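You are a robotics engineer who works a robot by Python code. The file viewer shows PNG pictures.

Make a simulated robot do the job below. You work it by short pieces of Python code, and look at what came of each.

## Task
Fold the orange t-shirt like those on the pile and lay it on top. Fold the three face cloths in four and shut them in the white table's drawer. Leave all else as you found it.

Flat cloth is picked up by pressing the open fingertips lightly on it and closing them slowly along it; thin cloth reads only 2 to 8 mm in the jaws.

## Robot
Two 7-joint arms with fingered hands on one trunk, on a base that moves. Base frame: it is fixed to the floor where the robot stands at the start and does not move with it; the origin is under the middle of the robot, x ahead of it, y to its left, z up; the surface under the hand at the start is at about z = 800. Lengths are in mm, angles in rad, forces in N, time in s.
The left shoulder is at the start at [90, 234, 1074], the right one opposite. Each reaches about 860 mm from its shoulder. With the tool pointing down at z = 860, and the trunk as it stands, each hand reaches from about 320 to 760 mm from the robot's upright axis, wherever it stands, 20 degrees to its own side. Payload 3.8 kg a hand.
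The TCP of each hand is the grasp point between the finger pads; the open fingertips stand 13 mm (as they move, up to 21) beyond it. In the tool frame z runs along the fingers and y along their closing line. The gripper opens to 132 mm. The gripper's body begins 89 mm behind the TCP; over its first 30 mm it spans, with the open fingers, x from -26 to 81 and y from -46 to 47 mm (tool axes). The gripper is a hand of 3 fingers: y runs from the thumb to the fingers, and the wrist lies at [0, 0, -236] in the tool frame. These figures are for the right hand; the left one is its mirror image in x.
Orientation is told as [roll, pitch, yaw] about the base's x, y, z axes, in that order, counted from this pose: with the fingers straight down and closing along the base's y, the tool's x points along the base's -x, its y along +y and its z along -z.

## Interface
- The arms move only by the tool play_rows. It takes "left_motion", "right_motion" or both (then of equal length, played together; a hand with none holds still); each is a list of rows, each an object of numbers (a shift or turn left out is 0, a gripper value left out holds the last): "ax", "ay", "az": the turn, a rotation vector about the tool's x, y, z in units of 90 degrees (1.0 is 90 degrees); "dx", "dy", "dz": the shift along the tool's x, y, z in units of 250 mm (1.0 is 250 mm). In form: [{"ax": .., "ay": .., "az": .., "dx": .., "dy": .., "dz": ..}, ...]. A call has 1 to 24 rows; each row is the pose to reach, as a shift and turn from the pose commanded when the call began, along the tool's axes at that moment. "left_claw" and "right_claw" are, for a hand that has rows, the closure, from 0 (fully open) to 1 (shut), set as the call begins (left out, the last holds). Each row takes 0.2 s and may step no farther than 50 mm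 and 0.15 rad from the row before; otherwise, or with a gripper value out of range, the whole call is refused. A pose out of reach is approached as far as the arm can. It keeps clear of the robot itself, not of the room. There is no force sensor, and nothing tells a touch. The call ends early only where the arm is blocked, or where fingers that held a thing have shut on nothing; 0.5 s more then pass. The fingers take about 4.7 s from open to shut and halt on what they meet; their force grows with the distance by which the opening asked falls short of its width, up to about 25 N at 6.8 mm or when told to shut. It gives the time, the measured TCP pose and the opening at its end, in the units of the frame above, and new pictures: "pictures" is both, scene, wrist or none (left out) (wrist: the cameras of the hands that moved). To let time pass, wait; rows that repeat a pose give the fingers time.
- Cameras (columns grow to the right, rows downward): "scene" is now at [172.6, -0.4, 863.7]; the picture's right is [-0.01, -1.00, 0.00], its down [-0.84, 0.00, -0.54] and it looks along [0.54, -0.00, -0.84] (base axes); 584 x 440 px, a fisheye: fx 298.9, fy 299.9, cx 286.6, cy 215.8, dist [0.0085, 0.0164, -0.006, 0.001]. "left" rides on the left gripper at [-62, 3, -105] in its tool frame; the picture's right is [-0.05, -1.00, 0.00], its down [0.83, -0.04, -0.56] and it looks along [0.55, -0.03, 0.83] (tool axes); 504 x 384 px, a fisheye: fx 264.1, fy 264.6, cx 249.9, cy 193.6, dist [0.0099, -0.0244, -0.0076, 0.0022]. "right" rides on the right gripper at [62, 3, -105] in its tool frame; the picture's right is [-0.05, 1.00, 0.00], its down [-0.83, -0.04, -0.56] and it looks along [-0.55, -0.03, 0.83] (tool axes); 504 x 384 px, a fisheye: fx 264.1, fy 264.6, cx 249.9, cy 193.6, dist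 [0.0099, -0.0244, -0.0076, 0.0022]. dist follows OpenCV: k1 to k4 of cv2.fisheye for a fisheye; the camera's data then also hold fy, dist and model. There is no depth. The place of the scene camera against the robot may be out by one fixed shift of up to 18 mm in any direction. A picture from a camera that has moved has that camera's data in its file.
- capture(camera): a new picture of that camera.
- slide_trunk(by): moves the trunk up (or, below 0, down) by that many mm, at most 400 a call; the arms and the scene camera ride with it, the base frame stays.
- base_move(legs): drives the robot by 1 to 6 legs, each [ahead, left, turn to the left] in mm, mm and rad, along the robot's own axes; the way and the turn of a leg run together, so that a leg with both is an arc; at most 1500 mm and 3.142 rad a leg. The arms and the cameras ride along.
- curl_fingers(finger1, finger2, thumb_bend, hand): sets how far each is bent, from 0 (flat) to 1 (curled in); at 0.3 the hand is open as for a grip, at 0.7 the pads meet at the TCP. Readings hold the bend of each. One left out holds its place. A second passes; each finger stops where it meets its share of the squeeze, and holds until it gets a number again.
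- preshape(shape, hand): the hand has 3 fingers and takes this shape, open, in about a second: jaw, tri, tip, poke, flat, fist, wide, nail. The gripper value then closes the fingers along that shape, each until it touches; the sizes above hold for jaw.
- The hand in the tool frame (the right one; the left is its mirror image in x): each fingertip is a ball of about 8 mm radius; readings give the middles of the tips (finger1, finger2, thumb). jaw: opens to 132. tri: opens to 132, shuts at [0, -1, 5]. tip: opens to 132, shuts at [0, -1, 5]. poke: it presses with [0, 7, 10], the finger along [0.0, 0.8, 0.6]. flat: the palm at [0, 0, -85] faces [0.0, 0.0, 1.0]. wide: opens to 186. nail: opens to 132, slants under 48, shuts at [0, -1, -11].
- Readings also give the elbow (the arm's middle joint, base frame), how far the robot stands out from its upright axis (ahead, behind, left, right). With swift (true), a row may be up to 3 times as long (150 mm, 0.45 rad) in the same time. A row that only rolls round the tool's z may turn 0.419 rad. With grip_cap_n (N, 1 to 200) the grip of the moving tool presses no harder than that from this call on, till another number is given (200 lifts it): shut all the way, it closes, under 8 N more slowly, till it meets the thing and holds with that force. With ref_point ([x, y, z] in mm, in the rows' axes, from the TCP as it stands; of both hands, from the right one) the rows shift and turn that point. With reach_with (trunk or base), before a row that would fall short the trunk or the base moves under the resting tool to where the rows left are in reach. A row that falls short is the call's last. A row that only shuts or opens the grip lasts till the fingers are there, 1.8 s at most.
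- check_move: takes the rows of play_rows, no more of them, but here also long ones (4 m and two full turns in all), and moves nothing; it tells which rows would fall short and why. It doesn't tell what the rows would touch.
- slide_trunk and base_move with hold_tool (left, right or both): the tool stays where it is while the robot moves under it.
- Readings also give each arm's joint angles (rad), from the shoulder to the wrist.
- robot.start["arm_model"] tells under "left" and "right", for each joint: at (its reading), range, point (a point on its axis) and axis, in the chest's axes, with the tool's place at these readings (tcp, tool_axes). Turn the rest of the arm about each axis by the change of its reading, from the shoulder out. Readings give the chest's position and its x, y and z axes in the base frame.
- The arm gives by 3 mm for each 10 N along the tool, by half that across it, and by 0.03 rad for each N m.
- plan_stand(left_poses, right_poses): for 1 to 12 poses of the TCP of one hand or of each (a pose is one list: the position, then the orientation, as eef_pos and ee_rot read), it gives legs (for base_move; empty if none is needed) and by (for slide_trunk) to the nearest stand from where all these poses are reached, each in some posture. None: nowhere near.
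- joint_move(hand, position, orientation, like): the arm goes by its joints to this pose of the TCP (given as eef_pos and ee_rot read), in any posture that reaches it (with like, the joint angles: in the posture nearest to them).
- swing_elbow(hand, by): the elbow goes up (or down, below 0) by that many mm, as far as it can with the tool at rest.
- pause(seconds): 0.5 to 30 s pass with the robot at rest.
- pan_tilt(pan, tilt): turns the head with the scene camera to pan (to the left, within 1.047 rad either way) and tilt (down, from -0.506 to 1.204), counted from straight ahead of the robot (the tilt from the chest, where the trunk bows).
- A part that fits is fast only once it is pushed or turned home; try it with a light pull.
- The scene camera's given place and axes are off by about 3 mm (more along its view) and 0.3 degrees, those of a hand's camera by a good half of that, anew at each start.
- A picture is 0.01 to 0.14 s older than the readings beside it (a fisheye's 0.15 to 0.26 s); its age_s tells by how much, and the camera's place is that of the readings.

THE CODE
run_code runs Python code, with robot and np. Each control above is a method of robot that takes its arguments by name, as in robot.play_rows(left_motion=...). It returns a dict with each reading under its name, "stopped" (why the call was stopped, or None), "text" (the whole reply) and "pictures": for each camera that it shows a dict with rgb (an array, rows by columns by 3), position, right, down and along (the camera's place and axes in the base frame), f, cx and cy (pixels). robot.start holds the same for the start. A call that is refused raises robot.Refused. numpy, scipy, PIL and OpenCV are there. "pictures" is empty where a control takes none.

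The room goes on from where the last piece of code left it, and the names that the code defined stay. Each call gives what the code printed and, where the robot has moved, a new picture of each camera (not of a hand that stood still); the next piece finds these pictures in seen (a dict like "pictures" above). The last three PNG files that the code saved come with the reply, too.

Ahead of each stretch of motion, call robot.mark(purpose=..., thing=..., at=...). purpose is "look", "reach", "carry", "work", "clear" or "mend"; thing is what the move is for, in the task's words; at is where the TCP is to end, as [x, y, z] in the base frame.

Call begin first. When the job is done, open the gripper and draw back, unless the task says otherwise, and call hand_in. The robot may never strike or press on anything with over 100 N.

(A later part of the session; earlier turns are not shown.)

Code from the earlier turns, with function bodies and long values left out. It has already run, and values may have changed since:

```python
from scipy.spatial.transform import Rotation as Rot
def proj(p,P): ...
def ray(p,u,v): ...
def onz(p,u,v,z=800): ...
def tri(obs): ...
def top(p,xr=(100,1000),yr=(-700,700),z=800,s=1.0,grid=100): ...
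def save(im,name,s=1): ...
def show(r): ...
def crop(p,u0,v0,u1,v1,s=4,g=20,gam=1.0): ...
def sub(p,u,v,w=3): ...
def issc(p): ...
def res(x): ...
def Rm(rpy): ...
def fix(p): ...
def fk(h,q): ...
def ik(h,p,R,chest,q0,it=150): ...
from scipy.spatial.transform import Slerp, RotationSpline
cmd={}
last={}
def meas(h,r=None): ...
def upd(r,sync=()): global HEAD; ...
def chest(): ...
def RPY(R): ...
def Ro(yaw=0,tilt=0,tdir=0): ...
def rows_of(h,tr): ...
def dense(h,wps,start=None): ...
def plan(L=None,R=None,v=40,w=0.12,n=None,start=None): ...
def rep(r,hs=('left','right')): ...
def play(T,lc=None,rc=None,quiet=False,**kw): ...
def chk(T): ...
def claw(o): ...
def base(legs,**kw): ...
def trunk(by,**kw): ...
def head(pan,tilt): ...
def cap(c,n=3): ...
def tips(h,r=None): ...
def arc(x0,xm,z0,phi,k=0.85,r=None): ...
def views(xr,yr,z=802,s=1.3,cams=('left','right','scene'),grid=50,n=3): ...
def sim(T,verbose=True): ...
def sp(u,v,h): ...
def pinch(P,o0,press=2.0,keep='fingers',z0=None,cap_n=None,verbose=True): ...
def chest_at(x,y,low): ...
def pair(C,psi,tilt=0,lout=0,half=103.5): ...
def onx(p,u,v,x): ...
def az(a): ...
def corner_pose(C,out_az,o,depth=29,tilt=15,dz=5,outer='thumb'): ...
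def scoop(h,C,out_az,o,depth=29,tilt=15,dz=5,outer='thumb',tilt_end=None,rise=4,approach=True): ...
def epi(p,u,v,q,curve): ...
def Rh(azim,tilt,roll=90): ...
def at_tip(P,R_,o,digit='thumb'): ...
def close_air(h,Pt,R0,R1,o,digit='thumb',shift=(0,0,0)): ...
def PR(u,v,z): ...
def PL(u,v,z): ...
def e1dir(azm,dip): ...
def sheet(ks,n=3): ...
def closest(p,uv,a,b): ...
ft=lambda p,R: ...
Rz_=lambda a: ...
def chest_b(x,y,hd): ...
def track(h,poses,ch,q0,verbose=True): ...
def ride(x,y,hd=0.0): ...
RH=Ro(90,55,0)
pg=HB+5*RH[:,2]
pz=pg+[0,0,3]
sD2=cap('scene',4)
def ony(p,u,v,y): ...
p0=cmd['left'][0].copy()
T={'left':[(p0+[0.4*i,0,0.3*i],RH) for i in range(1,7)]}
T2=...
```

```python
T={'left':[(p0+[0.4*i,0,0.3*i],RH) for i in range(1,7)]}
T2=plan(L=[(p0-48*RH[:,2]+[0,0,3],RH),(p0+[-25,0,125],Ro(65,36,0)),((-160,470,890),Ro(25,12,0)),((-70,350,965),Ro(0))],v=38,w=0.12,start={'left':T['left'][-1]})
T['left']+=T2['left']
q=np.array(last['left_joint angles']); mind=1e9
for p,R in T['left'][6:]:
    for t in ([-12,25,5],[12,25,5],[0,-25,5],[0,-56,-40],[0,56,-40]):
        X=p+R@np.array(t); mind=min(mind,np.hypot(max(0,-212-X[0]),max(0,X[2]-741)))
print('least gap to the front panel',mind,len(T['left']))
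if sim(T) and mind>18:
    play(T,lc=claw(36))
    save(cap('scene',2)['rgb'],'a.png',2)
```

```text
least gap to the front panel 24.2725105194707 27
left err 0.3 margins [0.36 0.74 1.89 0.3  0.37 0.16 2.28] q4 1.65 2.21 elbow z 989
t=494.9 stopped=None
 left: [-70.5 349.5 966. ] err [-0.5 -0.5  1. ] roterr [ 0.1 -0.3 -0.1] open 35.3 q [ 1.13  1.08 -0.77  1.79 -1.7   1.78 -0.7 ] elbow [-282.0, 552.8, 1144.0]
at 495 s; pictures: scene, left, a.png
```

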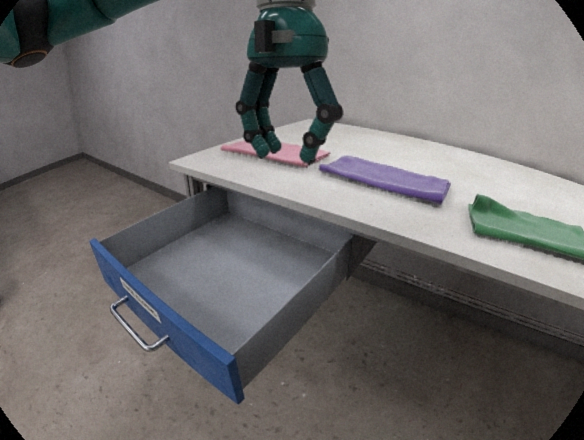

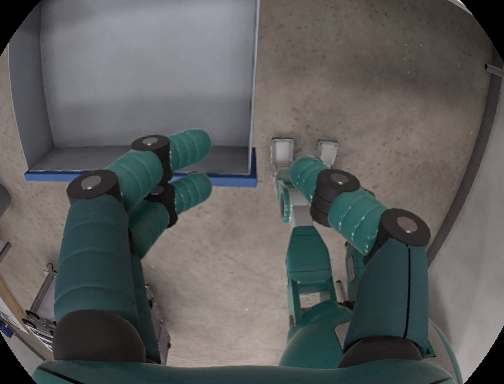

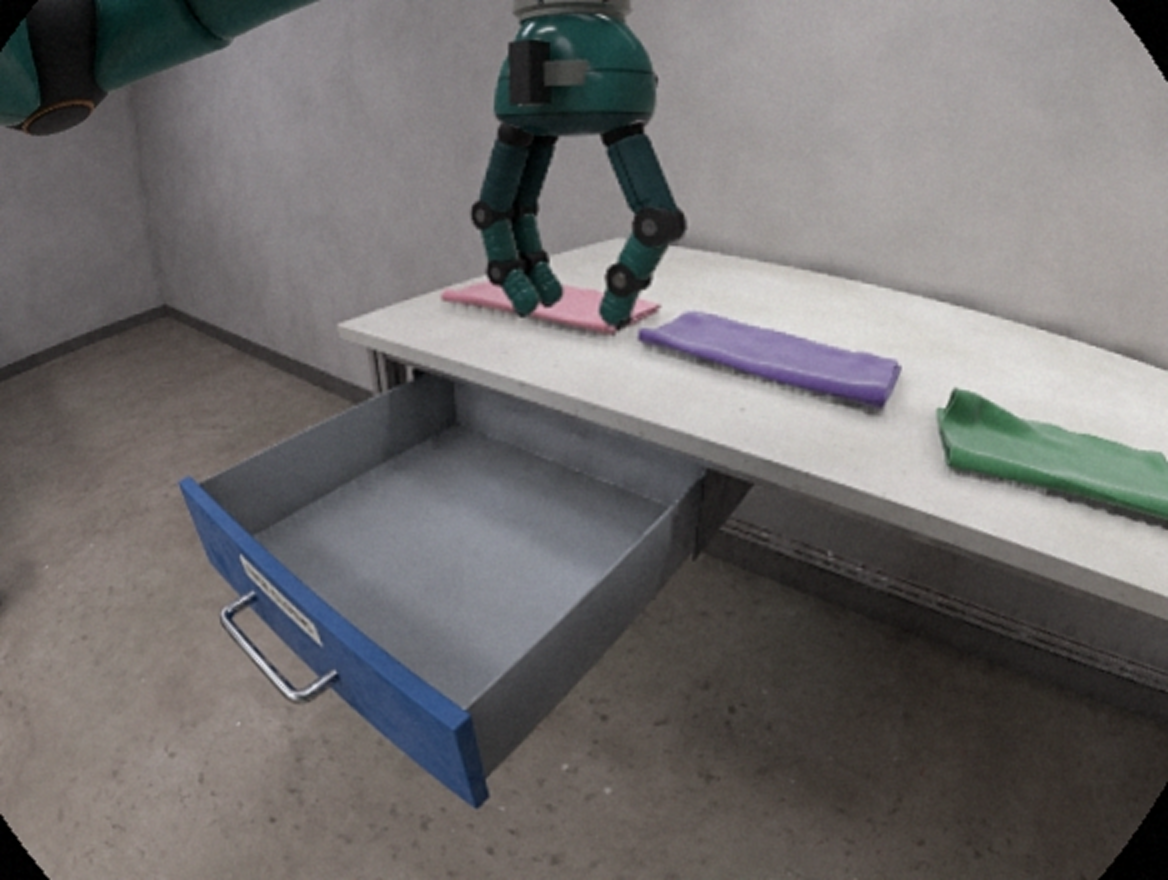

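```python
lE=cap('left',4); sE=cap('scene',4)
print('foot',onz(lE,271,150,0).round(),'ankle',onz(lE,277,195,120).round(),'thigh',onz(lE,287,270,500).round(),'hip',onz(lE,280,355,750).round())
print('front TR',tri([(lE,258,186),(sE,230,361)]),'front TL',tri([(lE,25,180),(sE,90.5,241.5)]))
print('right wall',[onz(lE,*uv,733).round() for uv in [(251,140),(256,50),(259,5)]],'left wall',[onz(lE,*uv,733).round() for uv in [(27,165),(12,90)]])
print('floor',[(z,onz(lE,50,147,z).round(),onz(lE,41,60,z).round(),onz(lE,240,146,z).round()) for z in (630,636)])
def drawer_path(x,yaw,y0=700,y1=600):
    return [((x,y0,930),Ro(yaw)),((x,y0,790),Ro(yaw,5,90)),((x,y0-50,760),Ro(yaw,10,90)),((x,y1,700),Ro(yaw,25,90)),((x,y1,660),Ro(yaw,45,90))]
for st in [(-130,100,0),(-170,100,0),(-170,90,0.3)]:
    ch=chest_b(*st); print(st)
    for p in [(322,688,815),(320,346,815),(268,-10,815)]: track('left',[(p,Ro(0))],ch,[1.5,0.8,-1.5,1.4,-1.4,1.3,-0.5])
    for x,yaw,y0,y1 in [(-112,0,720,600),(25,180,720,600),(-112,0,520,410),(25,180,520,410)]:
        print(' x',x,yaw,y0,end=''); track('left',drawer_path(x,yaw,y0,y1),ch,[0.5,1.5,-1.5,1.8,-1.4,1.3,-2+np.radians(yaw)])
```

```text
foot [-480.  238.    0.] ankle [-637.  206.  120.] thigh [-684.  197.  500.] hip [-818.  220.  750.]
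front TR (array([-210.794,  331.735,  744.311]), [0.2505024810738943, 0.2505024810739586]) front TL (array([-215.335,  781.034,  739.021]), [3.282032289444963, 3.282032289445033])
right wall [array([-144.,  345.,  733.]), array([-22., 345., 733.]), array([ 36., 345., 733.])] left wall [array([-188.,  770.,  733.]), array([-38., 766., 733.])]
floor [(630, array([-198.,  790.,  630.]), array([ -1., 773., 630.]), array([-198.,  362.,  630.])), (636, array([-195.,  784.,  636.]), array([ -1., 768., 636.]), array([-195.,  362.,  636.]))]
(-130, 100, 0)
  err 0.2 minmargin [1.84 1.19 1.06 1.   1.62 0.91 1.26] q0 [ 1.13  1.38 -1.5   1.03 -1.24  1.1  -1.74] q1 [ 1.13  1.38 -1.5   1.03 -1.24  1.1  -1.74] elb [  61.  615. 1178.] [  61.  615. 1178.]
  err 0.0 minmargin [1.58 1.47 0.97 0.77 1.21 0.88 2.39] q0 [ 1.38  1.1  -1.6   1.74 -1.65  1.12 -0.61] q1 [ 1.38  1.1  -1.6   1.74 -1.65  1.12 -0.61] elb [ 142.  548. 1182.] [ 142.  548. 1182.]
  err 0.1 minmargin [1.36 0.59 0.97 1.19 1.24 0.77 2.91] q0 [ 1.6   0.19 -1.6   1.33 -1.62  1.24 -0.09] q1 [ 1.6   0.19 -1.6   1.33 -1.62  1.24 -0.09] elb [ 212.  267. 1149.] [ 212.  267. 1149.]
 x -112 0 720  err 0.2 minmargin [0.84 0.03 0.59 0.23 2.01 0.4  0.02] q0 [ 0.68  2.54 -1.84  2.02 -0.71  0.58 -2.54] q1 [ 0.42  1.21 -1.93  2.08  0.14 -1.61 -2.91] elb [-199.  559. 1403.] [ -47.  626. 1046.]
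 x 25 180 720  err 0.1 minmargin [1.47 0.22 1.14 0.34 0.02 0.4  0.07] q0 [ 0.6   2.34 -1.42  1.92 -0.89  0.73  1.07] q1 [ 0.37  1.21 -1.43  1.97 -2.84  1.6   2.93] elb [-150.  597. 1375.] [ -46.  625. 1045.]
 x -112 0 520  err 63.2 minmargin [0.02 0.02 0.51 0.02 2.29 0.02 0.02] q0 [ 0.15  2.55 -1.58  2.49 -0.11  0.17 -2.98] q1 [ 0.62  0.6  -2.06  2.07  0.57 -1.98 -2.55] elb [-115.  546. 1430.] [ 32. 484. 931.]
 x 25 180 520  err 229.3 minmargin [0.02 0.02 1.72 0.02 0.54 1.09 0.02] q0 [ 0.1   2.55 -0.85  2.49 -1.09  0.41  1.73] q1 [-1.13  2.55  0.42  2.36 -1.98  0.91  2.98] elb [ -88.  539. 1434.] [  79.  549. 1303.]
(-170, 100, 0)
  err 0.1 minmargin [1.81 1.36 1.1  0.71 1.62 0.82 1.16] q0 [ 1.16  1.21 -1.46  0.74 -1.24  1.19 -1.84] q1 [ 1.16  1.21 -1.46  0.74 -1.24  1.19 -1.84] elb [  60.  586. 1153.] [  60.  586. 1153.]
  err 0.0 minmargin [1.58 1.42 1.   0.96 1.27 0.86 2.27] q0 [ 1.39  1.02 -1.57  1.56 -1.59  1.15 -0.73] q1 [ 1.39  1.02 -1.57  1.56 -1.59  1.15 -0.73] elb [ 117.  529. 1174.] [ 117.  529. 1174.]
  err 0.1 minmargin [1.37 0.56 0.99 1.11 1.28 0.76 2.75] q0 [ 1.6   0.15 -1.58  1.14 -1.58  1.25 -0.25] q1 [ 1.6   0.15 -1.58  1.14 -1.58  1.25 -0.25] elb [ 169.  256. 1145.] [ 169.  256. 1145.]
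 x -112 0 720  err 9.3 minmargin [0.55 0.08 0.39 0.27 0.02 0.47 0.6 ] q0 [ 0.64  2.49 -1.71  2.01 -0.76  0.6  -2.4 ] q1 [ 0.71  1.14 -2.18  2.06 -2.84  1.54  0.33] elb [-223.  569. 1399.] [ -23.  607. 1054.]
 x 25 180 720  err 0.2 minmargin [1.58 0.31 1.17 0.41 0.08 0.41 0.14] q0 [ 0.62  2.26 -1.33  1.85 -0.97  0.82  1.18] q1 [ 0.43  1.18 -1.4   1.91 -2.78  1.59  2.86] elb [-178.  611. 1357.] [ -68.  619. 1042.]
 x -112 0 520  err 55.9 minmargin [1.68 0.02 0.02 0.02 0.02 0.02 1.24] q0 [ 0.6   2.55 -1.57  2.49 -1.18  0.51 -1.76] q1 [ 0.64  0.65 -1.95  2.06 -2.57  1.99  0.46] elb [-222.  555. 1414.] [ -1. 496. 942.]
 x 25 180 520  err 13.1 minmargin [1.42 0.24 1.15 0.02 0.12 0.02 0.02] q0 [ 0.5   2.32 -0.96  2.49 -1.41  0.75  2.07] q1 [ 0.52  0.74 -1.41  1.89 -2.74  1.99  2.98] elb [-169.  594. 1382.] [-24. 521. 947.]
(-170, 90, 0.3)
  err 0.3 minmargin [1.97 0.87 0.86 0.99 1.96 1.04 1.08] q0 [ 0.99  1.7  -1.71  1.03 -0.9   0.97 -1.92] q1 [ 0.99  1.7  -1.71  1.03 -0.9   0.97 -1.92] elb [  89.  578. 1205.] [  89.  578. 1205.]
  err 0.2 minmargin [1.69 1.05 0.95 0.65 1.24 0.97 2.38] q0 [ 1.28  1.52 -1.62  1.87 -1.62  1.04 -0.62] q1 [ 1.28  1.52 -1.62  1.87 -1.62  1.04 -0.62] elb [ 146.  536. 1204.] [ 146.  536. 1204.]
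  err 0.2 minmargin [1.43 1.01 0.94 0.93 1.22 0.79 2.96] q0 [ 1.53  0.61 -1.63  1.58 -1.65  1.22  0.04] q1 [ 1.53  0.61 -1.63  1.58 -1.65  1.22  0.04] elb [ 249.  269. 1157.] [ 249.  269. 1157.]
 x -112 0 720  err 21.5 minmargin [1.69 0.02 0.02 0.29 1.91 0.55 0.02] q0 [ 0.61  2.55 -2.21  1.83 -0.21  0.59 -2.98] q1 [ 0.54  1.17 -2.34  2.06  0.25 -1.45 -2.4 ] elb [-103.  544. 1391.] [  81.  543. 1027.]
 x 25 180 720  err 0.2 minmargin [0.36 0.05 0.46 0.38 2.32 0.43 2.26] q0 [ 0.66  2.51 -1.87  1.81 -0.55  0.67  0.68] q1 [-0.43  1.16 -0.58  1.98  0.15 -1.57 -0.4 ] elb [ -93.  551. 1383.] [ -96.  605. 1040.]
 x -112 0 520  err 64.4 minmargin [1.48 0.02 0.02 0.02 2.17 0.2  0.02] q0 [ 0.33  2.55 -2.03  2.49 -0.13  0.05 -2.98] q1 [ 0.63  0.7  -2.15  2.12  0.69 -1.81 -2.26] elb [ -61.  525. 1410.] [104. 419. 935.]
 x 25 180 520  err 42.4 minmargin [1.   0.02 0.02 0.02 0.02 0.02 0.02] q0 [ 0.7   2.55 -1.64  2.49 -1.47  0.56  1.91] q1 [ 0.07  0.93 -1.05  2.06 -2.84  1.99  2.98] elb [ -55.  525. 1409.] [-10. 528. 948.]
at 495 s; pictures: none, as the robot has not moved
```

```python
def densify(W,n=6):
    out=[]
    for (p0,R0),(p1,R1) in zip(W[:-1],W[1:]):
        sl=Slerp([0,1],Rot.from_matrix([R0,R1]))
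        out+=[(np.array(p0)*(1-f)+np.array(p1)*f,sl(f).as_matrix()) for f in np.arange(n)/n]
    return out+[(np.array(W[-1][0],float),W[-1][1])]
def carry(ps,yaw,x,y0,y1,tilt,ymid):
    return [(ps,Ro(yaw)),((ps[0]-20,ps[1],985),Ro(yaw)),((150,ymid,975),Ro(yaw)),((x,y0,900),Ro(yaw)),((x,y0,785),Ro(yaw)),((x,y0-60,745),Ro(yaw,8,90)),((x,y1,675),Ro(yaw,tilt,90))]
for st in [(-130,50,0),(-130,30,0),(-150,60,0),(-130,0,-0.15)]:
    ch=chest_b(*st); print(st)
    print(' pink R2 ',end=''); track('left',densify(carry((320,688,815),180,35,725,620,25,700)),ch,[1.1,1.3,-1.5,1,-1.2,1.1,1.4])
    print(' purp R1 ',end=''); track('left',densify(carry((320,346,815),0,-112,725,620,25,600)),ch,[1.4,1.1,-1.6,1.7,-1.6,1.1,-0.6])
    print(' green R1',end=''); track('left',densify(carry((268,-10,815),5,-112,540,430,15,450)),ch,[1.6,.2,-1.6,1.3,-1.6,1.2,0])
for st in [(-130,-60,0),(-150,-100,0),(-150,-100,0.3)]:
    ch=chest_b(*st); print(st)
    print(' green R1',end=''); track('left',densify(carry((268,-10,815),5,-112,540,430,15,450)),ch,[1.6,.2,-1.6,1.3,-1.6,1.2,0])
```

```text
(-130, 50, 0)
 pink R2   err 0.2 minmargin [1.6  0.37 0.46 0.58 0.19 0.56 0.06] q0 [ 1.09  1.3  -1.47  0.74 -1.16  1.16  1.18] q1 [ 0.86  1.55 -2.02  1.93 -2.67  0.81  2.95] elb [  74.  556. 1158.] [ -17.  599. 1173.]
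 purp R1   err 3.0 minmargin [1.15 0.02 0.02 0.47 1.25 0.62 0.02] q0 [ 1.37  1.2  -1.62  1.72 -1.61  1.08 -0.74] q1 [ 0.66  1.58 -2.23  2.05 -0.08 -0.86 -2.86] elb [ 121.  520. 1192.] [ -53.  607. 1169.]
 green R1  err 12.7 minmargin [0.26 0.02 0.47 0.02 1.22 0.59 0.02] q0 [ 1.6   0.34 -1.64  1.5  -1.63  1.2   0.02] q1 [ 0.48  1.35 -1.97  2.37  0.   -1.25 -2.81] elb [ 220.  264. 1161.] [ -47.  593. 1090.]
(-130, 30, 0)
 pink R2   err 0.3 minmargin [1.6  0.41 0.42 0.51 0.21 0.55 0.09] q0 [ 1.09  1.23 -1.46  0.54 -1.13  1.21  1.05] q1 [ 0.86  1.56 -2.03  1.88 -2.66  0.75  2.92] elb [  87.  524. 1143.] [ -20.  580. 1177.]
 purp R1   err 0.9 minmargin [1.34 0.06 0.02 0.52 1.27 0.63 0.02] q0 [ 1.36  1.23 -1.62  1.71 -1.6   1.07 -0.79] q1 [ 0.56  1.63 -2.1   2.   -0.07 -0.79 -2.92] elb [ 113.  508. 1194.] [ -68.  590. 1177.]
 green R1  err 6.6 minmargin [0.46 0.02 0.65 0.03 1.22 0.6  0.02] q0 [ 1.59  0.4  -1.65  1.56 -1.64  1.19  0.02] q1 [ 0.41  1.42 -1.89  2.35 -0.   -1.17 -2.87] elb [ 221.  263. 1164.] [ -64.  581. 1108.]
(-150, 60, 0)
 pink R2   err 0.3 minmargin [1.57 0.4  0.5  0.59 0.26 0.55 0.1 ] q0 [ 1.13  1.23 -1.47  0.64 -1.17  1.2   1.16] q1 [ 0.88  1.52 -1.99  1.92 -2.61  0.84  2.91] elb [  72.  551. 1149.] [ -28.  606. 1169.]
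 purp R1   err 6.2 minmargin [0.33 0.04 0.02 0.46 0.02 0.61 0.48] q0 [ 1.38  1.14 -1.61  1.64 -1.59  1.1  -0.77] q1 [-0.82  1.05 -0.07  2.04 -2.84  1.06 -1.02] elb [ 115.  516. 1186.] [-321.  563. 1099.]
 green R1  err 25.4 minmargin [0.33 0.02 0.02 0.02 0.02 0.48 1.33] q0 [ 1.6   0.3  -1.62  1.39 -1.61  1.21 -0.06] q1 [-0.27  1.28 -0.88  2.36 -2.84  1.31 -0.31] elb [ 199.  261. 1157.] [-194.  603. 1076.]
(-130, 0, -0.15)
 pink R2   err 28.8 minmargin [1.44 0.65 0.25 0.16 0.36 0.46 0.25] q0 [ 1.22  1.02 -1.62  0.4  -1.04  1.19  0.98] q1 [ 1.08  1.41 -2.16  1.73 -2.51  0.68  2.75] elb [  93.  453. 1115.] [ -46.  552. 1175.]
 purp R1   err 0.2 minmargin [1.09 0.37 0.02 0.61 0.02 0.62 0.21] q0 [ 1.39  1.04 -1.59  1.51 -1.55  1.11 -0.95] q1 [-0.06  1.59 -1.1   1.9  -2.84  0.75 -0.47] elb [  85.  476. 1184.] [-203.  564. 1171.]
 green R1  err 6.2 minmargin [0.65 0.08 0.03 0.16 0.02 0.6  1.32] q0 [ 1.6   0.3  -1.63  1.47 -1.63  1.19 -0.11] q1 [-0.5   1.18 -0.52  2.26 -2.84  1.21 -0.72] elb [ 184.  255. 1163.] [-304.  515. 1080.]
(-130, -60, 0)
 green R1  err 30.5 minmargin [0.25 0.02 0.02 0.2  0.02 0.65 0.84] q0 [ 1.56  0.66 -1.69  1.78 -1.69  1.14 -0.01] q1 [-0.84  1.26 -0.29  2.16 -2.84  0.93 -0.64] elb [ 212.  255. 1178.] [-266.  471. 1138.]
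(-150, -100, 0)
 green R1  err 6.9 minmargin [0.48 0.02 0.02 0.3  0.02 0.65 0.82] q0 [ 1.54  0.75 -1.69  1.77 -1.67  1.13 -0.12] q1 [-0.54  1.58 -0.69  2.08 -2.84  0.73 -0.32] elb [ 183.  245. 1181.] [-190.  461. 1177.]
(-150, -100, 0.3)
 green R1  err 45.9 minmargin [1.15 0.02 0.02 0.08 1.09 0.6  0.02] q0 [ 1.5   1.16 -1.78  2.07 -1.77  1.08  0.09] q1 [ 0.54  1.54 -2.53  2.04 -0.56 -0.85 -2.05] elb [ 239.  249. 1198.] [  71.  407. 1136.]
at 495 s; pictures: none, as the robot has not moved
```

```python
def carry(ps,yaw0,yaw,x,y0,y1,tilt,mid):
    W=[(ps,Ro(yaw0)),((ps[0]-20,ps[1],985),Ro(yaw0))] if ps else []
    return W+[((mid[0],mid[1],975),Ro(yaw)),((x,y0,900),Ro(yaw)),((x,y0,785),Ro(yaw)),((x,y0-60,745),Ro(yaw,8,90)),((x,y1,675),Ro(yaw,tilt,90))]
for st in [(-100,90,0.7),(-90,60,0.85),(-90,110,0.9)]:
    ch=chest_b(*st); print(st)
    print(' pink R2 ',end=''); track('left',densify(carry(None,180,180,35,725,620,25,(100,700))),ch,[1.1,1.3,-1.5,1,-1.2,1.1,1.8])
    print(' purp R1 ',end=''); track('left',densify(carry((320,346,815),0,0,-112,725,620,25,(130,600))),ch,[1.4,1.1,-1.6,1.7,-1.6,1.1,-0.6])
    print(' green R1',end=''); track('left',densify(carry((268,-10,815),11,0,-112,540,430,15,(150,420))),ch,[1.6,.2,-1.6,1.3,-1.6,1.2,0])
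```

```text
(-100, 90, 0.7)
 pink R2   err 126.2 minmargin [1.21 0.02 0.02 0.47 1.65 0.99 1.11] q0 [ 0.4   2.55 -2.55  1.69  0.44  0.84 -0.25] q1 [ 0.24  1.41 -2.48  1.99 -0.42 -1.02  1.37] elb [ 154.  460. 1388.] [ 272.  477. 1066.]
 purp R1   err 229.7 minmargin [0.94 0.02 0.02 0.03 1.01 0.45 0.02] q0 [ 1.08  2.24 -1.89  2.35 -1.85  0.73 -0.44] q1 [-0.16  1.08 -2.33  1.85 -0.44 -1.33 -1.69] elb [ 213.  508. 1279.] [170. 498. 985.]
 green R1code8:33: RuntimeWarning: divide by zero encountered in scalar divide
  dq*=min(1,0.3/np.abs(dq).max()); q=np.clip(q+dq,lo+0.02,hi-0.02)
  err 217.8 minmargin [0.21 0.02 0.02 0.02 1.02 0.02 0.02] q0 [ 1.51  1.08 -1.8   2.2  -1.84  1.15  0.81] q1 [-0.05  0.94 -2.21  2.2  -0.35 -1.62 -1.93] elb [ 399.  226. 1180.] [171. 457. 939.]
(-90, 60, 0.85)
 pink R2   err 207.0 minmargin [0.88 0.02 0.02 0.43 1.66 0.8  0.96] q0 [ 0.28  2.55 -2.55  1.76  0.39  0.72 -0.12] q1 [-0.08  1.26 -2.41  1.81 -0.53 -1.08  1.67] elb [ 231.  373. 1390.] [ 283.  416. 1019.]
 purp R1   err 299.0 minmargin [0.74 0.02 0.02 0.1  1.04 0.68 0.02] q0 [ 1.02  2.5  -2.11  2.34 -1.82  0.55 -0.64] q1 [-0.39  0.92 -2.28  1.62 -0.47 -1.31 -1.48] elb [ 209.  448. 1310.] [167. 441. 964.]
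 green R1  err 280.3 minmargin [0.12 0.02 0.02 0.02 0.89 0.02 0.02] q0 [ 1.46  1.34 -1.88  2.43 -1.98  1.14  0.95] q1 [ 0.5   2.55 -2.55  2.49  0.14 -0.15 -2.98] elb [ 430.  202. 1187.] [ 212.  401. 1374.]
(-90, 110, 0.9)
 pink R2   err 0.1 minmargin [0.45 0.9  0.02 0.58 0.17 0.34 1.4 ] q0 [-0.63  1.67 -2.55  1.65  1.52  1.67 -0.86] q1 [-0.14  1.27 -2.26  1.94  2.69  1.14 -1.6 ] elb [ 306.  485. 1182.] [ 295.  453. 1021.]
 purp R1   err 131.2 minmargin [0.02 0.02 0.42 0.02 0.9  0.45 1.15] q0 [ 1.12  2.51 -2.14  2.44 -1.96  0.65 -0.43] q1 [-0.72  1.   -1.73  1.74 -0.57 -1.24 -1.85] elb [ 224.  491. 1295.] [ 155.  525. 1023.]
 green R1  err 296.5 minmargin [0.11 0.02 0.02 0.02 0.95 0.02 0.02] q0 [ 1.48  1.26 -1.85  2.35 -1.91  1.15  0.98] q1 [ 0.49  2.55 -2.55  2.49  0.18 -0.09 -2.98] elb [ 438.  198. 1183.] [ 230.  435. 1372.]
at 495 s; pictures: none, as the robot has not moved
```

```python
bx,by,bh=last['robot x, y, heading']; cp,cR=chest()
cp_rel=Rz_(-bh)@(cp-[bx,by,0]); cR_rel=cR@Rz_(bh); print(cp_rel,cR_rel.round(3))
def chest_b(x,y,hd): return (Rz_(hd)@cp_rel+[x,y,0],cR_rel@Rz_(hd).T)
for st in [(-100,90,0.55),(-100,90,0.7),(-90,60,0.85),(-90,110,0.9)]:
    ch=chest_b(*st); print(st)
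    print(' pink R2 ',end=''); track('left',densify(carry(None,180,180,35,725,620,25,(100,700))),ch,[1.1,1.3,-1.5,1,-1.2,1.1,1.8])
    print(' purp R1 ',end=''); track('left',densify(carry((320,346,815),0,0,-112,725,620,25,(130,600))),ch,[1.4,1.1,-1.6,1.7,-1.6,1.1,-0.6])
    print(' green R1',end=''); track('left',densify(carry((268,-10,815),11,0,-112,540,430,15,(150,420))),ch,[1.6,.2,-1.6,1.3,-1.6,1.2,0])
```

```text
[ -20.804   -0.088 1183.5  ] [[ 0.992 -0.001 -0.122]
 [ 0.001  1.     0.   ]
 [ 0.122 -0.     0.992]]
(-100, 90, 0.55)
 pink R2   err 0.1 minmargin [1.46 1.07 0.85 0.76 0.41 0.58 0.63] q0 [ 1.51  1.39 -1.44  1.47 -1.37  1.42  1.4 ] q1 [ 1.04  1.08 -1.72  1.75 -2.45  1.11  2.37] elb [-186.  622. 1249.] [-157.  611. 1100.]
 purp R1   err 0.1 minmargin [1.19 0.69 0.81 0.49 0.1  0.54 1.  ] q0 [ 1.54  0.39 -1.57  1.19 -1.57  1.24 -1.  ] q1 [ 0.8   1.37 -1.73  2.02 -2.76  1.04 -0.64] elb [  67.  472. 1148.] [-265.  617. 1127.]
 green R1  err 1.3 minmargin [0.97 0.02 0.85 0.04 0.04 0.51 1.66] q0 [ 1.72 -0.38 -1.57  0.9  -1.56  1.27 -0.31] q1 [ 0.69  1.12 -1.72  2.31 -2.82  1.38 -0.42] elb [ 104.  226. 1138.] [-238.  597. 1050.]
(-100, 90, 0.7)
 pink R2   err 0.3 minmargin [1.39 1.31 0.83 0.89 0.46 0.54 0.75] q0 [ 1.58  1.13 -1.44  1.28 -1.39  1.46  1.33] q1 [ 1.13  0.91 -1.74  1.62 -2.4   1.1   2.25] elb [-181.  602. 1238.] [-177.  587. 1090.]
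 purp R1   err 0.2 minmargin [1.16 0.57 0.91 0.58 0.19 0.52 1.  ] q0 [ 1.57  0.17 -1.55  0.96 -1.55  1.27 -1.16] q1 [ 0.87  1.25 -1.66  1.93 -2.68  1.07 -0.83] elb [  47.  432. 1139.] [-305.  592. 1106.]
 green R1  err 35.4 minmargin [0.74 0.02 0.56 0.15 0.14 0.66 1.65] q0 [ 1.85 -0.38 -1.67  1.01 -1.43  1.13 -0.3 ] q1 [ 1.02  0.99 -1.98  2.24 -2.72  1.29 -0.37] elb [  79.  259. 1125.] [-224.  587. 1074.]
(-90, 60, 0.85)
 pink R2   err 0.3 minmargin [1.34 1.17 0.8  0.74 0.55 0.5  0.94] q0 [ 1.63  0.84 -1.44  0.88 -1.4   1.51  1.1 ] q1 [ 1.21  0.77 -1.76  1.42 -2.31  1.01  2.06] elb [-152.  539. 1225.] [-189.  532. 1087.]
 purp R1   err 0.1 minmargin [1.13 0.39 0.94 0.67 0.29 0.5  0.82] q0 [ 1.59 -0.01 -1.53  0.7  -1.53  1.29 -1.39] q1 [ 0.95  1.14 -1.63  1.76 -2.57  1.   -1.06] elb [  33.  369. 1132.] [-327.  535. 1097.]
 green R1  err 43.0 minmargin [0.69 0.02 0.59 0.31 0.23 0.7  1.48] q0 [ 1.88 -0.38 -1.67  1.11 -1.43  1.1  -0.34] q1 [ 1.12  0.98 -1.97  2.14 -2.63  1.18 -0.57] elb [  62.  253. 1127.] [-267.  541. 1092.]
(-90, 110, 0.9)
 pink R2   err 0.3 minmargin [1.32 1.09 0.79 1.   0.5  0.52 0.84] q0 [ 1.65  0.84 -1.44  1.11 -1.4   1.49  1.27] q1 [ 1.23  0.69 -1.78  1.51 -2.36  1.1   2.16] elb [-175.  585. 1231.] [-190.  569. 1081.]
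 purp R1   err 0.1 minmargin [1.1  0.26 0.94 0.65 0.22 0.49 1.  ] q0 [ 1.62 -0.14 -1.52  0.68 -1.55  1.3  -1.33] q1 [ 0.94  1.07 -1.63  1.86 -2.64  1.12 -1.  ] elb [  34.  387. 1131.] [-336.  571. 1081.]
 green R1  err 93.5 minmargin [0.33 0.02 0.02 0.25 0.23 0.84 1.65] q0 [ 1.95 -0.38 -1.66  1.19 -1.45  1.02 -0.21] q1 [ 1.34  0.7  -2.27  2.18 -2.63  1.16 -0.23] elb [  54.  309. 1136.] [-185.  576. 1106.]
at 495 s; pictures: none, as the robot has not moved
```

```python
for st in [(-100,40,0.52),(-95,30,0.58)]:
    ch=chest_b(*st); print(st)
    print(' pink R2 ',end=''); track('left',densify(carry(None,180,180,35,725,620,25,(100,700))),ch,[1.1,1.3,-1.5,1,-1.2,1.1,1.8])
    print(' purp R1 ',end=''); track('left',densify(carry((320,346,815),0,0,-112,725,620,25,(130,600))),ch,[1.4,1.1,-1.6,1.7,-1.6,1.1,-0.6])
    print(' green R1',end=''); track('left',densify(carry((268,-10,815),11,0,-112,540,430,15,(150,420))),ch,[1.6,.2,-1.6,1.3,-1.6,1.2,0])
print('A'); track('left',[((320,688,815),Ro(180))],chest_b(-108,70,0.05),[1.1,1.3,-1.5,1,-1.2,1.1,1.4])
robot.mark(purpose='reach',thing='pink face cloth',at=[320,688,815])
r=ride(-108,70,0.05)
head(0.85,0.55)
s=cap('scene',5); save(s['rgb'],'a.png',2); save(top(s,(180,480),(150,900),808,1.5,50),'b.png')
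```

```text
(-100, 40, 0.52)
 pink R2   err 0.0 minmargin [1.49 1.09 0.86 0.86 0.46 0.56 0.74] q0 [ 1.48  1.38 -1.43  1.27 -1.36  1.44  1.24] q1 [ 1.03  1.15 -1.71  1.65 -2.4   1.    2.27] elb [-170.  576. 1243.] [-161.  568. 1110.]
 purp R1   err 0.1 minmargin [1.22 0.72 0.77 0.61 0.16 0.55 0.8 ] q0 [ 1.52  0.5  -1.57  1.19 -1.56  1.23 -1.09] q1 [ 0.81  1.43 -1.74  1.91 -2.7   0.89 -0.7 ] elb [  58.  449. 1152.] [-260.  573. 1144.]
 green R1  err 0.2 minmargin [1.03 0.22 0.85 0.17 0.07 0.52 1.46] q0 [ 1.68 -0.19 -1.58  1.12 -1.6   1.26 -0.25] q1 [ 0.7   1.26 -1.71  2.26 -2.79  1.22 -0.48] elb [ 120.  233. 1142.] [-245.  563. 1088.]
(-95, 30, 0.58)
 pink R2   err 0.3 minmargin [1.46 1.19 0.85 0.93 0.49 0.54 0.81] q0 [ 1.51  1.28 -1.44  1.15 -1.36  1.46  1.17] q1 [ 1.07  1.09 -1.72  1.58 -2.37  0.98  2.19] elb [-162.  558. 1237.] [-168.  551. 1107.]
 purp R1   err 0.1 minmargin [1.21 0.82 0.82 0.66 0.21 0.54 0.77] q0 [ 1.53  0.44 -1.56  1.12 -1.55  1.24 -1.16] q1 [ 0.83  1.4  -1.7   1.85 -2.65  0.88 -0.81] elb [  50.  431. 1148.] [-275.  554. 1137.]
 green R1  err 0.2 minmargin [1.02 0.19 0.89 0.22 0.11 0.52 1.41] q0 [ 1.68 -0.21 -1.58  1.13 -1.6   1.26 -0.28] q1 [ 0.72  1.26 -1.67  2.23 -2.75  1.2  -0.58] elb [ 113.  229. 1142.] [-267.  544. 1089.]
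A
  err 0.2 minmargin [1.82 1.25 1.07 0.88 1.63 0.87 1.7 ] q0 [ 1.14  1.31 -1.49  0.92 -1.23  1.13  1.3 ] q1 [ 1.14  1.31 -1.49  0.92 -1.23  1.13  1.3 ] elb [  64.  588. 1169.] [  64.  588. 1169.]
stopped:None | time:497.8 | left_eef_pos:[331.3, 349.9, 965.3] | left_ee_rot:[0.003, -0.003, 0.019] | left_opening:35.3 | right_eef_pos:[325.6, -87.7, 1000.8] | right_ee_rot:[0.119, -0.068, -1.015] | right_opening:45.1 | robot x, y, heading:[-111.7, 70.1, 0.037] | chest position:[-133.1, 72.6, 1183.0] | trunk travel left (down, up):[-481.0, 0.0]
at 499 s; pictures: scene, right, left, a.png, b.png
```

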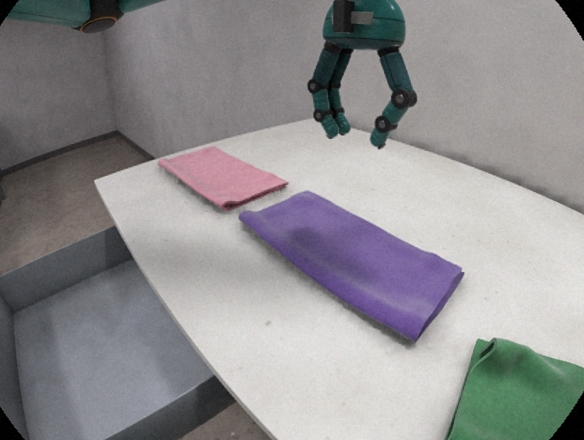

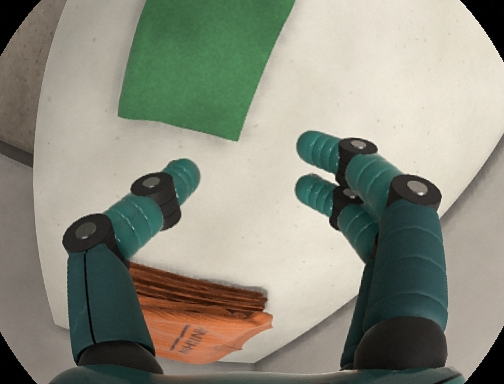

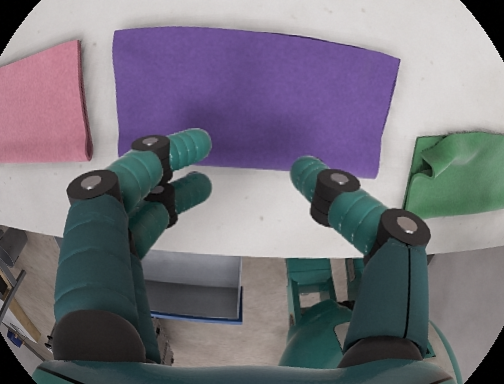

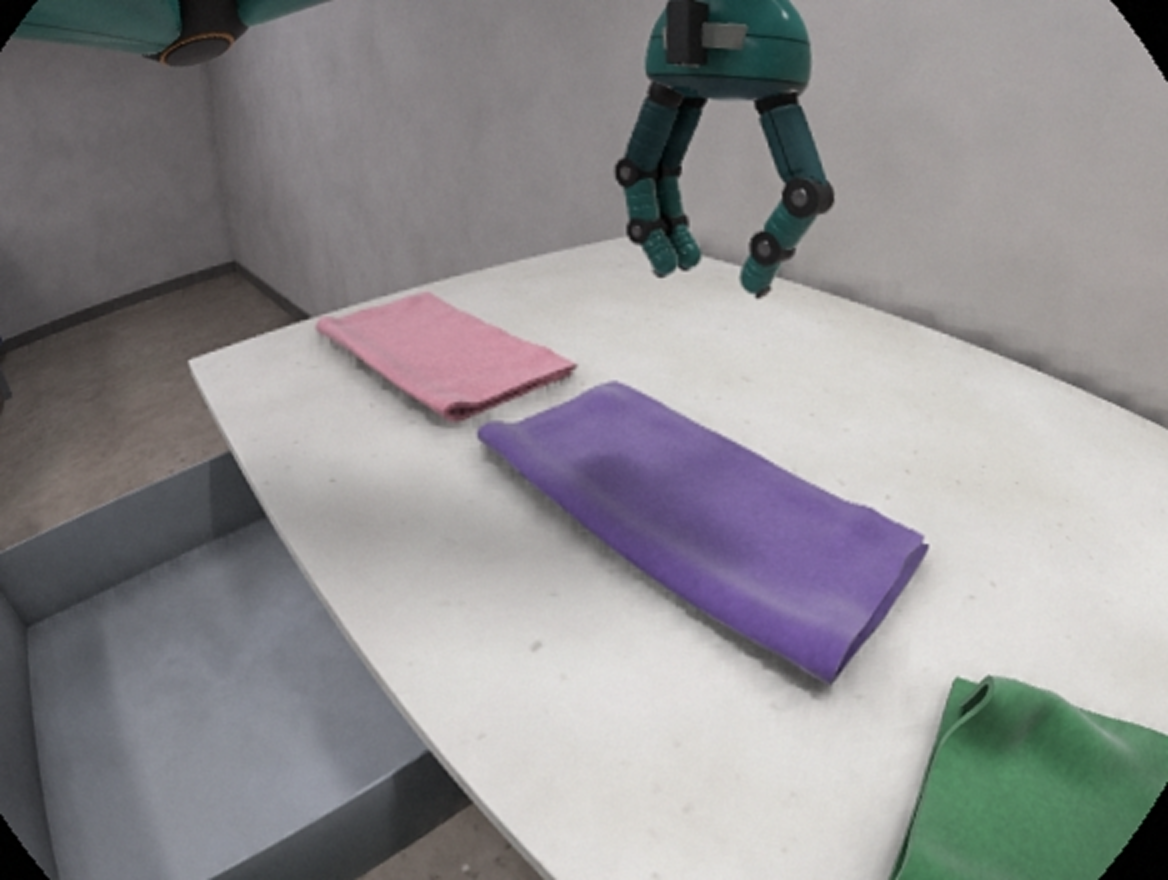

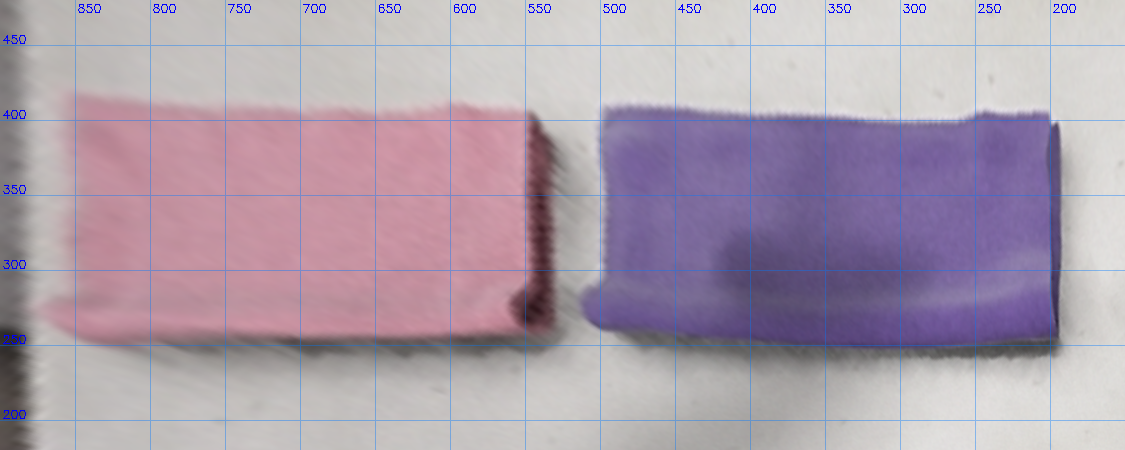

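```python
lP=cap('left',4); save(top(lP,(200,450),(130,560),809,2.2,50),'b.png')
bx,by,bh=last['robot x, y, heading']
prk=Rz_(bh)@np.array([210,-440,975.])+[bx,by,0]
T=plan(L=[((325,560,945),Ro(90)),((320,689,900),Ro(180))],R=[((cmd['right'][0]+prk)/2+[20,-20,10],Ro(-60,8,-20)),(prk,Ro(-60,8,-40))],v=40,w=0.14)
print(len(T['left']))
if sim(T):
    play(T,lc=claw(56))
    l=cap('left',4); save(top(l,(200,460),(480,900),809,2.2,50),'a.png')
```

```text
27
left err 0.3 margins [1.84 1.19 1.8  0.73 1.15 0.23 1.62] q4 1.03 1.79 elbow z 1144
right err 1.4 margins [1.3  0.09 1.06 0.02 1.05 0.6  2.32] q4 2.01 2.49 elbow z 1265
at 499 s; pictures: b.png
```

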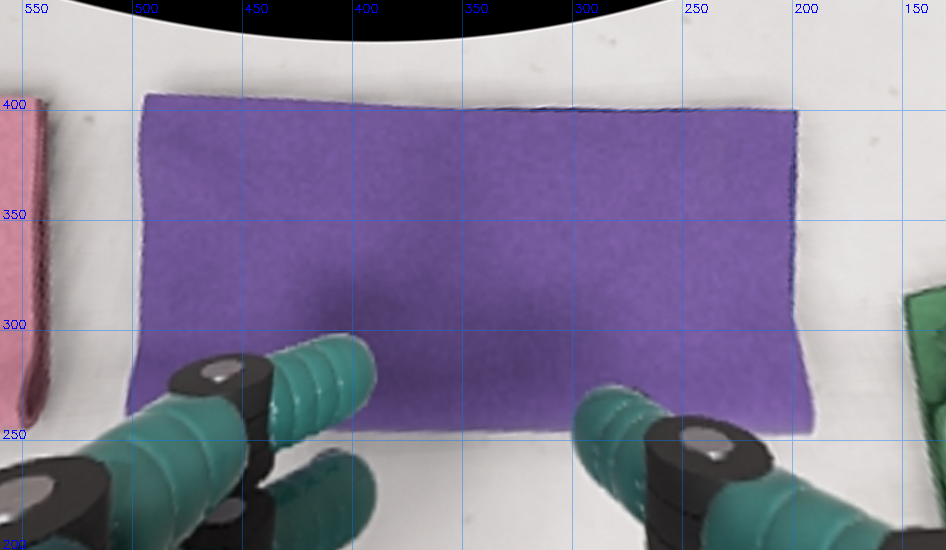

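```python
prk=Rz_(bh)@np.array([330,-470,1000.])+[bx,by,0]
T=plan(L=[((325,560,945),Ro(90)),((320,689,900),Ro(180))],R=[((cmd['right'][0]+prk)/2+[15,-10,0],Ro(-60,6,-10)),(prk,Ro(-60,4,-20))],v=40,w=0.14)
if sim(T):
    play(T,lc=claw(56))
    l=cap('left',4); save(top(l,(200,460),(480,900),809,2.2,50),'a.png')
```

```text
left err 0.3 margins [1.84 1.19 1.8  0.73 1.15 0.23 1.62] q4 1.03 1.79 elbow z 1144
right err 0.3 margins [1.3  0.61 1.11 0.43 1.09 0.6  2.32] q4 2.01 2.08 elbow z 1264
t=505.0 stopped=None
 left: [319.3 688.9 899.9] err [-0.7 -0.1 -0.1] roterr [-0.2 -0.1  0.2] open 54.9 q [ 0.84  1.33 -0.64  1.03 -1.69  1.54  1.38] elbow [32.1, 605.1, 1147.9]
 right: [ 235.3 -386.7 1001. ] err [-0.36   0.671  1.   ] roterr [ 0.2  0.  -0.3] open 45.1 q [ 1.39  1.96 -1.38  2.04  1.78 -1.3  -0.1 ] elbow [-59.9, -471.1, 1293.9]
at 505 s; pictures: scene, right, left, a.png
```

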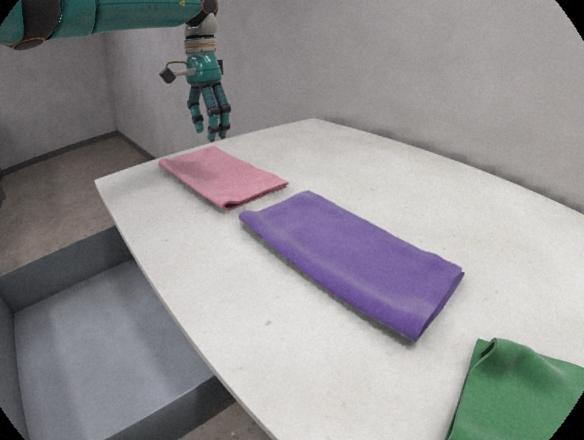

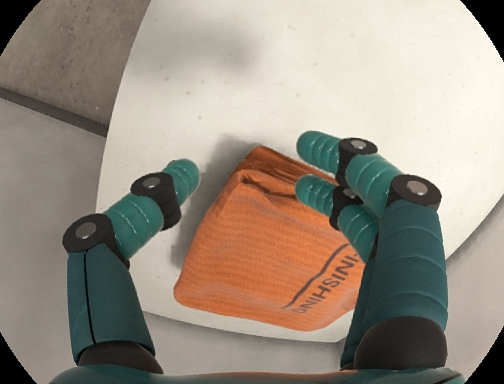

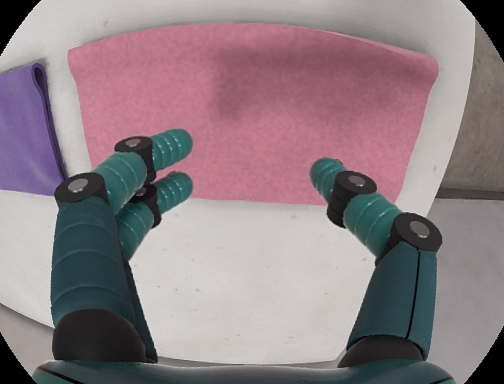

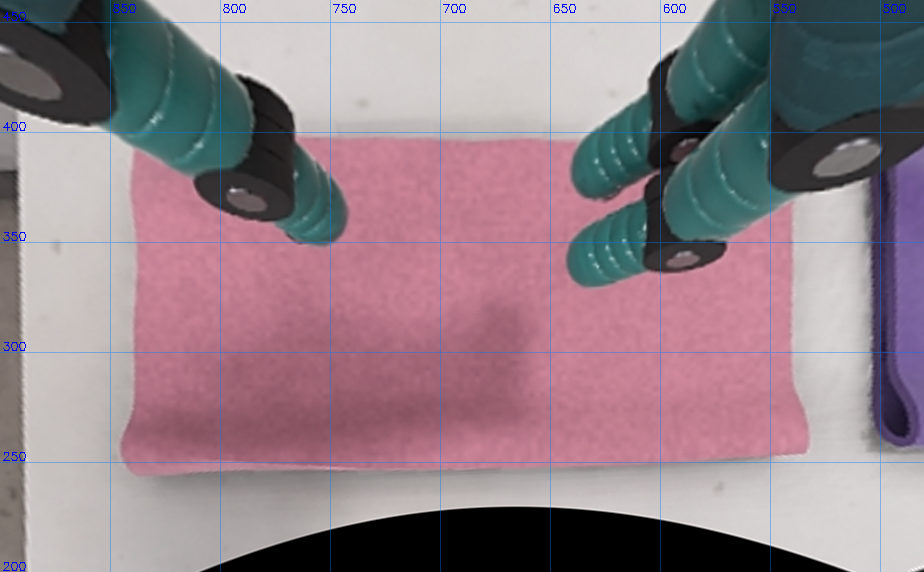

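```python
robot.mark(purpose='reach',thing='pink face cloth',at=[316,689.5,816])
r=pinch({'left':((316,689.5,816),Ro(180))},56,press=3.5,keep=None)
l=cap('left',3); s=cap('scene',3); save(l['rgb'],'a.png',2); save(crop(s,140,110,320,230,6,10,0.8),'b.png')
```

```text
pressed by {'left': np.float64(3.800000000000068)} {'left': array([815.315, 814.968, 816.154])}
t=512.3 stopped=None
 left: [316.8 689.2 819.8] err [ 0.8 -0.3  3.5] roterr [-0.2 -0.2 -0.1] open 3.9 q [ 0.78  1.23 -0.68  0.94 -1.72  1.4   1.34] elbow [38.1, 595.2, 1111.0]
left [[-12.0, 9.4, 5.0], [12.3, 9.6, 5.3], [-0.7, -10.9, 3.9]]
at 513 s; pictures: scene, left, a.png, b.png
```

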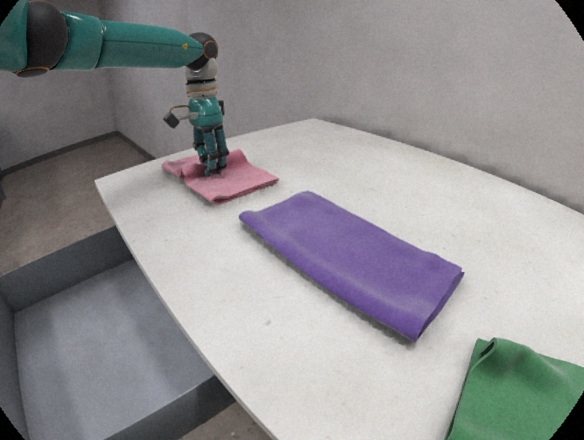

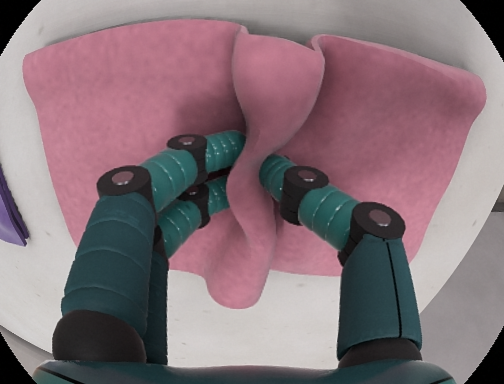

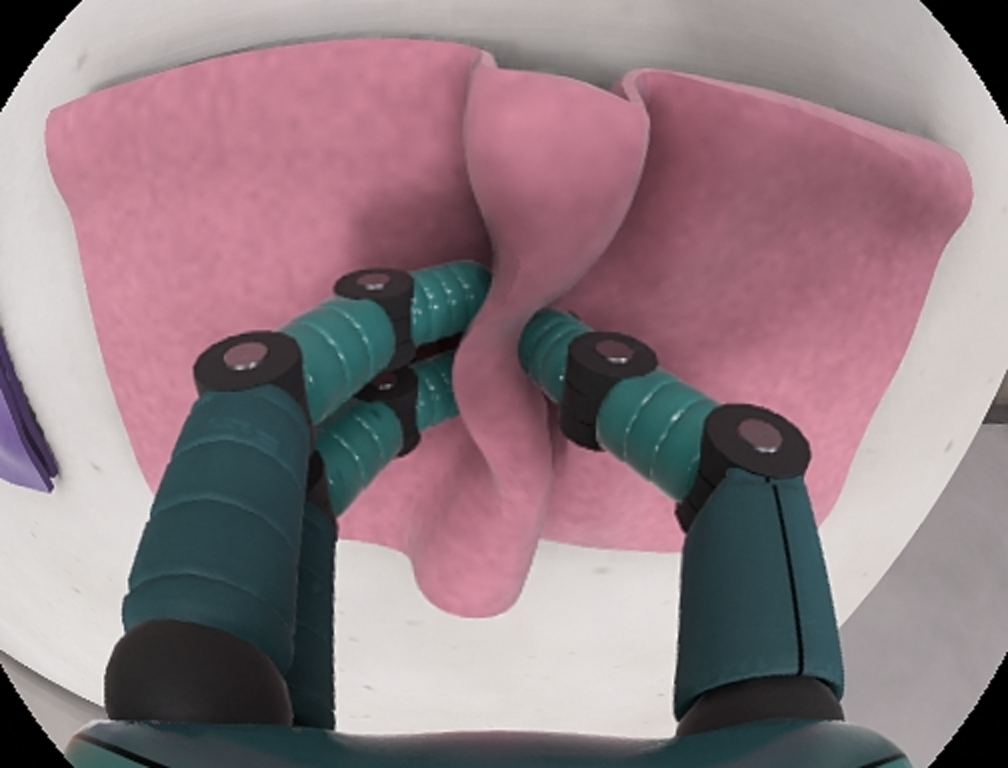

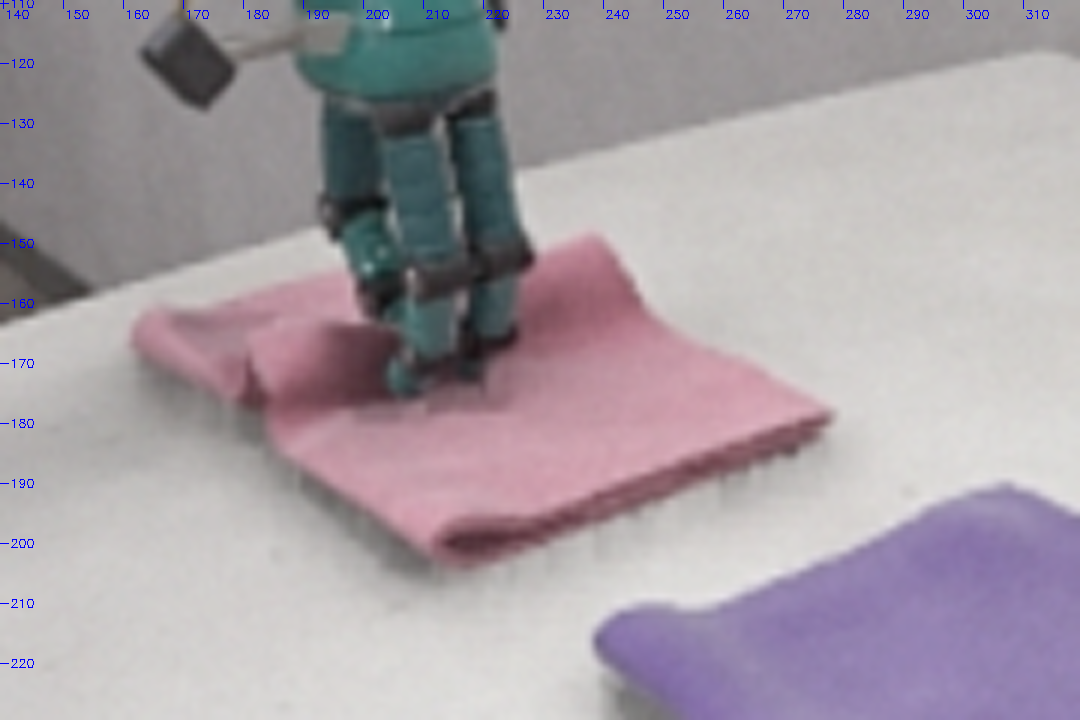

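```python
robot.mark(purpose='work',thing='pink face cloth',at=[310,689,985])
play(plan(L=[((316,689,885),Ro(180))],v=14)); print(last['left_fingertips'])
l=cap('left',2); s=cap('scene',3); save(l['rgb'],'a.png',2); save(crop(s,140,90,320,230,6,10,0.8),'b.png')
```

```text
t=515.1 stopped=None
 left: [315.2 689.7 884.2] err [-0.8  0.7 -0.8] roterr [-0.2 -0.1 -0. ] open 3.9 q [ 0.82  1.33 -0.65  1.04 -1.68  1.51  1.38] elbow [29.0, 606.1, 1143.1]
[[-12.0, 9.4, 5.0], [12.3, 9.6, 5.3], [-0.7, -10.9, 3.9]]
at 517 s; pictures: scene, left, a.png, b.png
```

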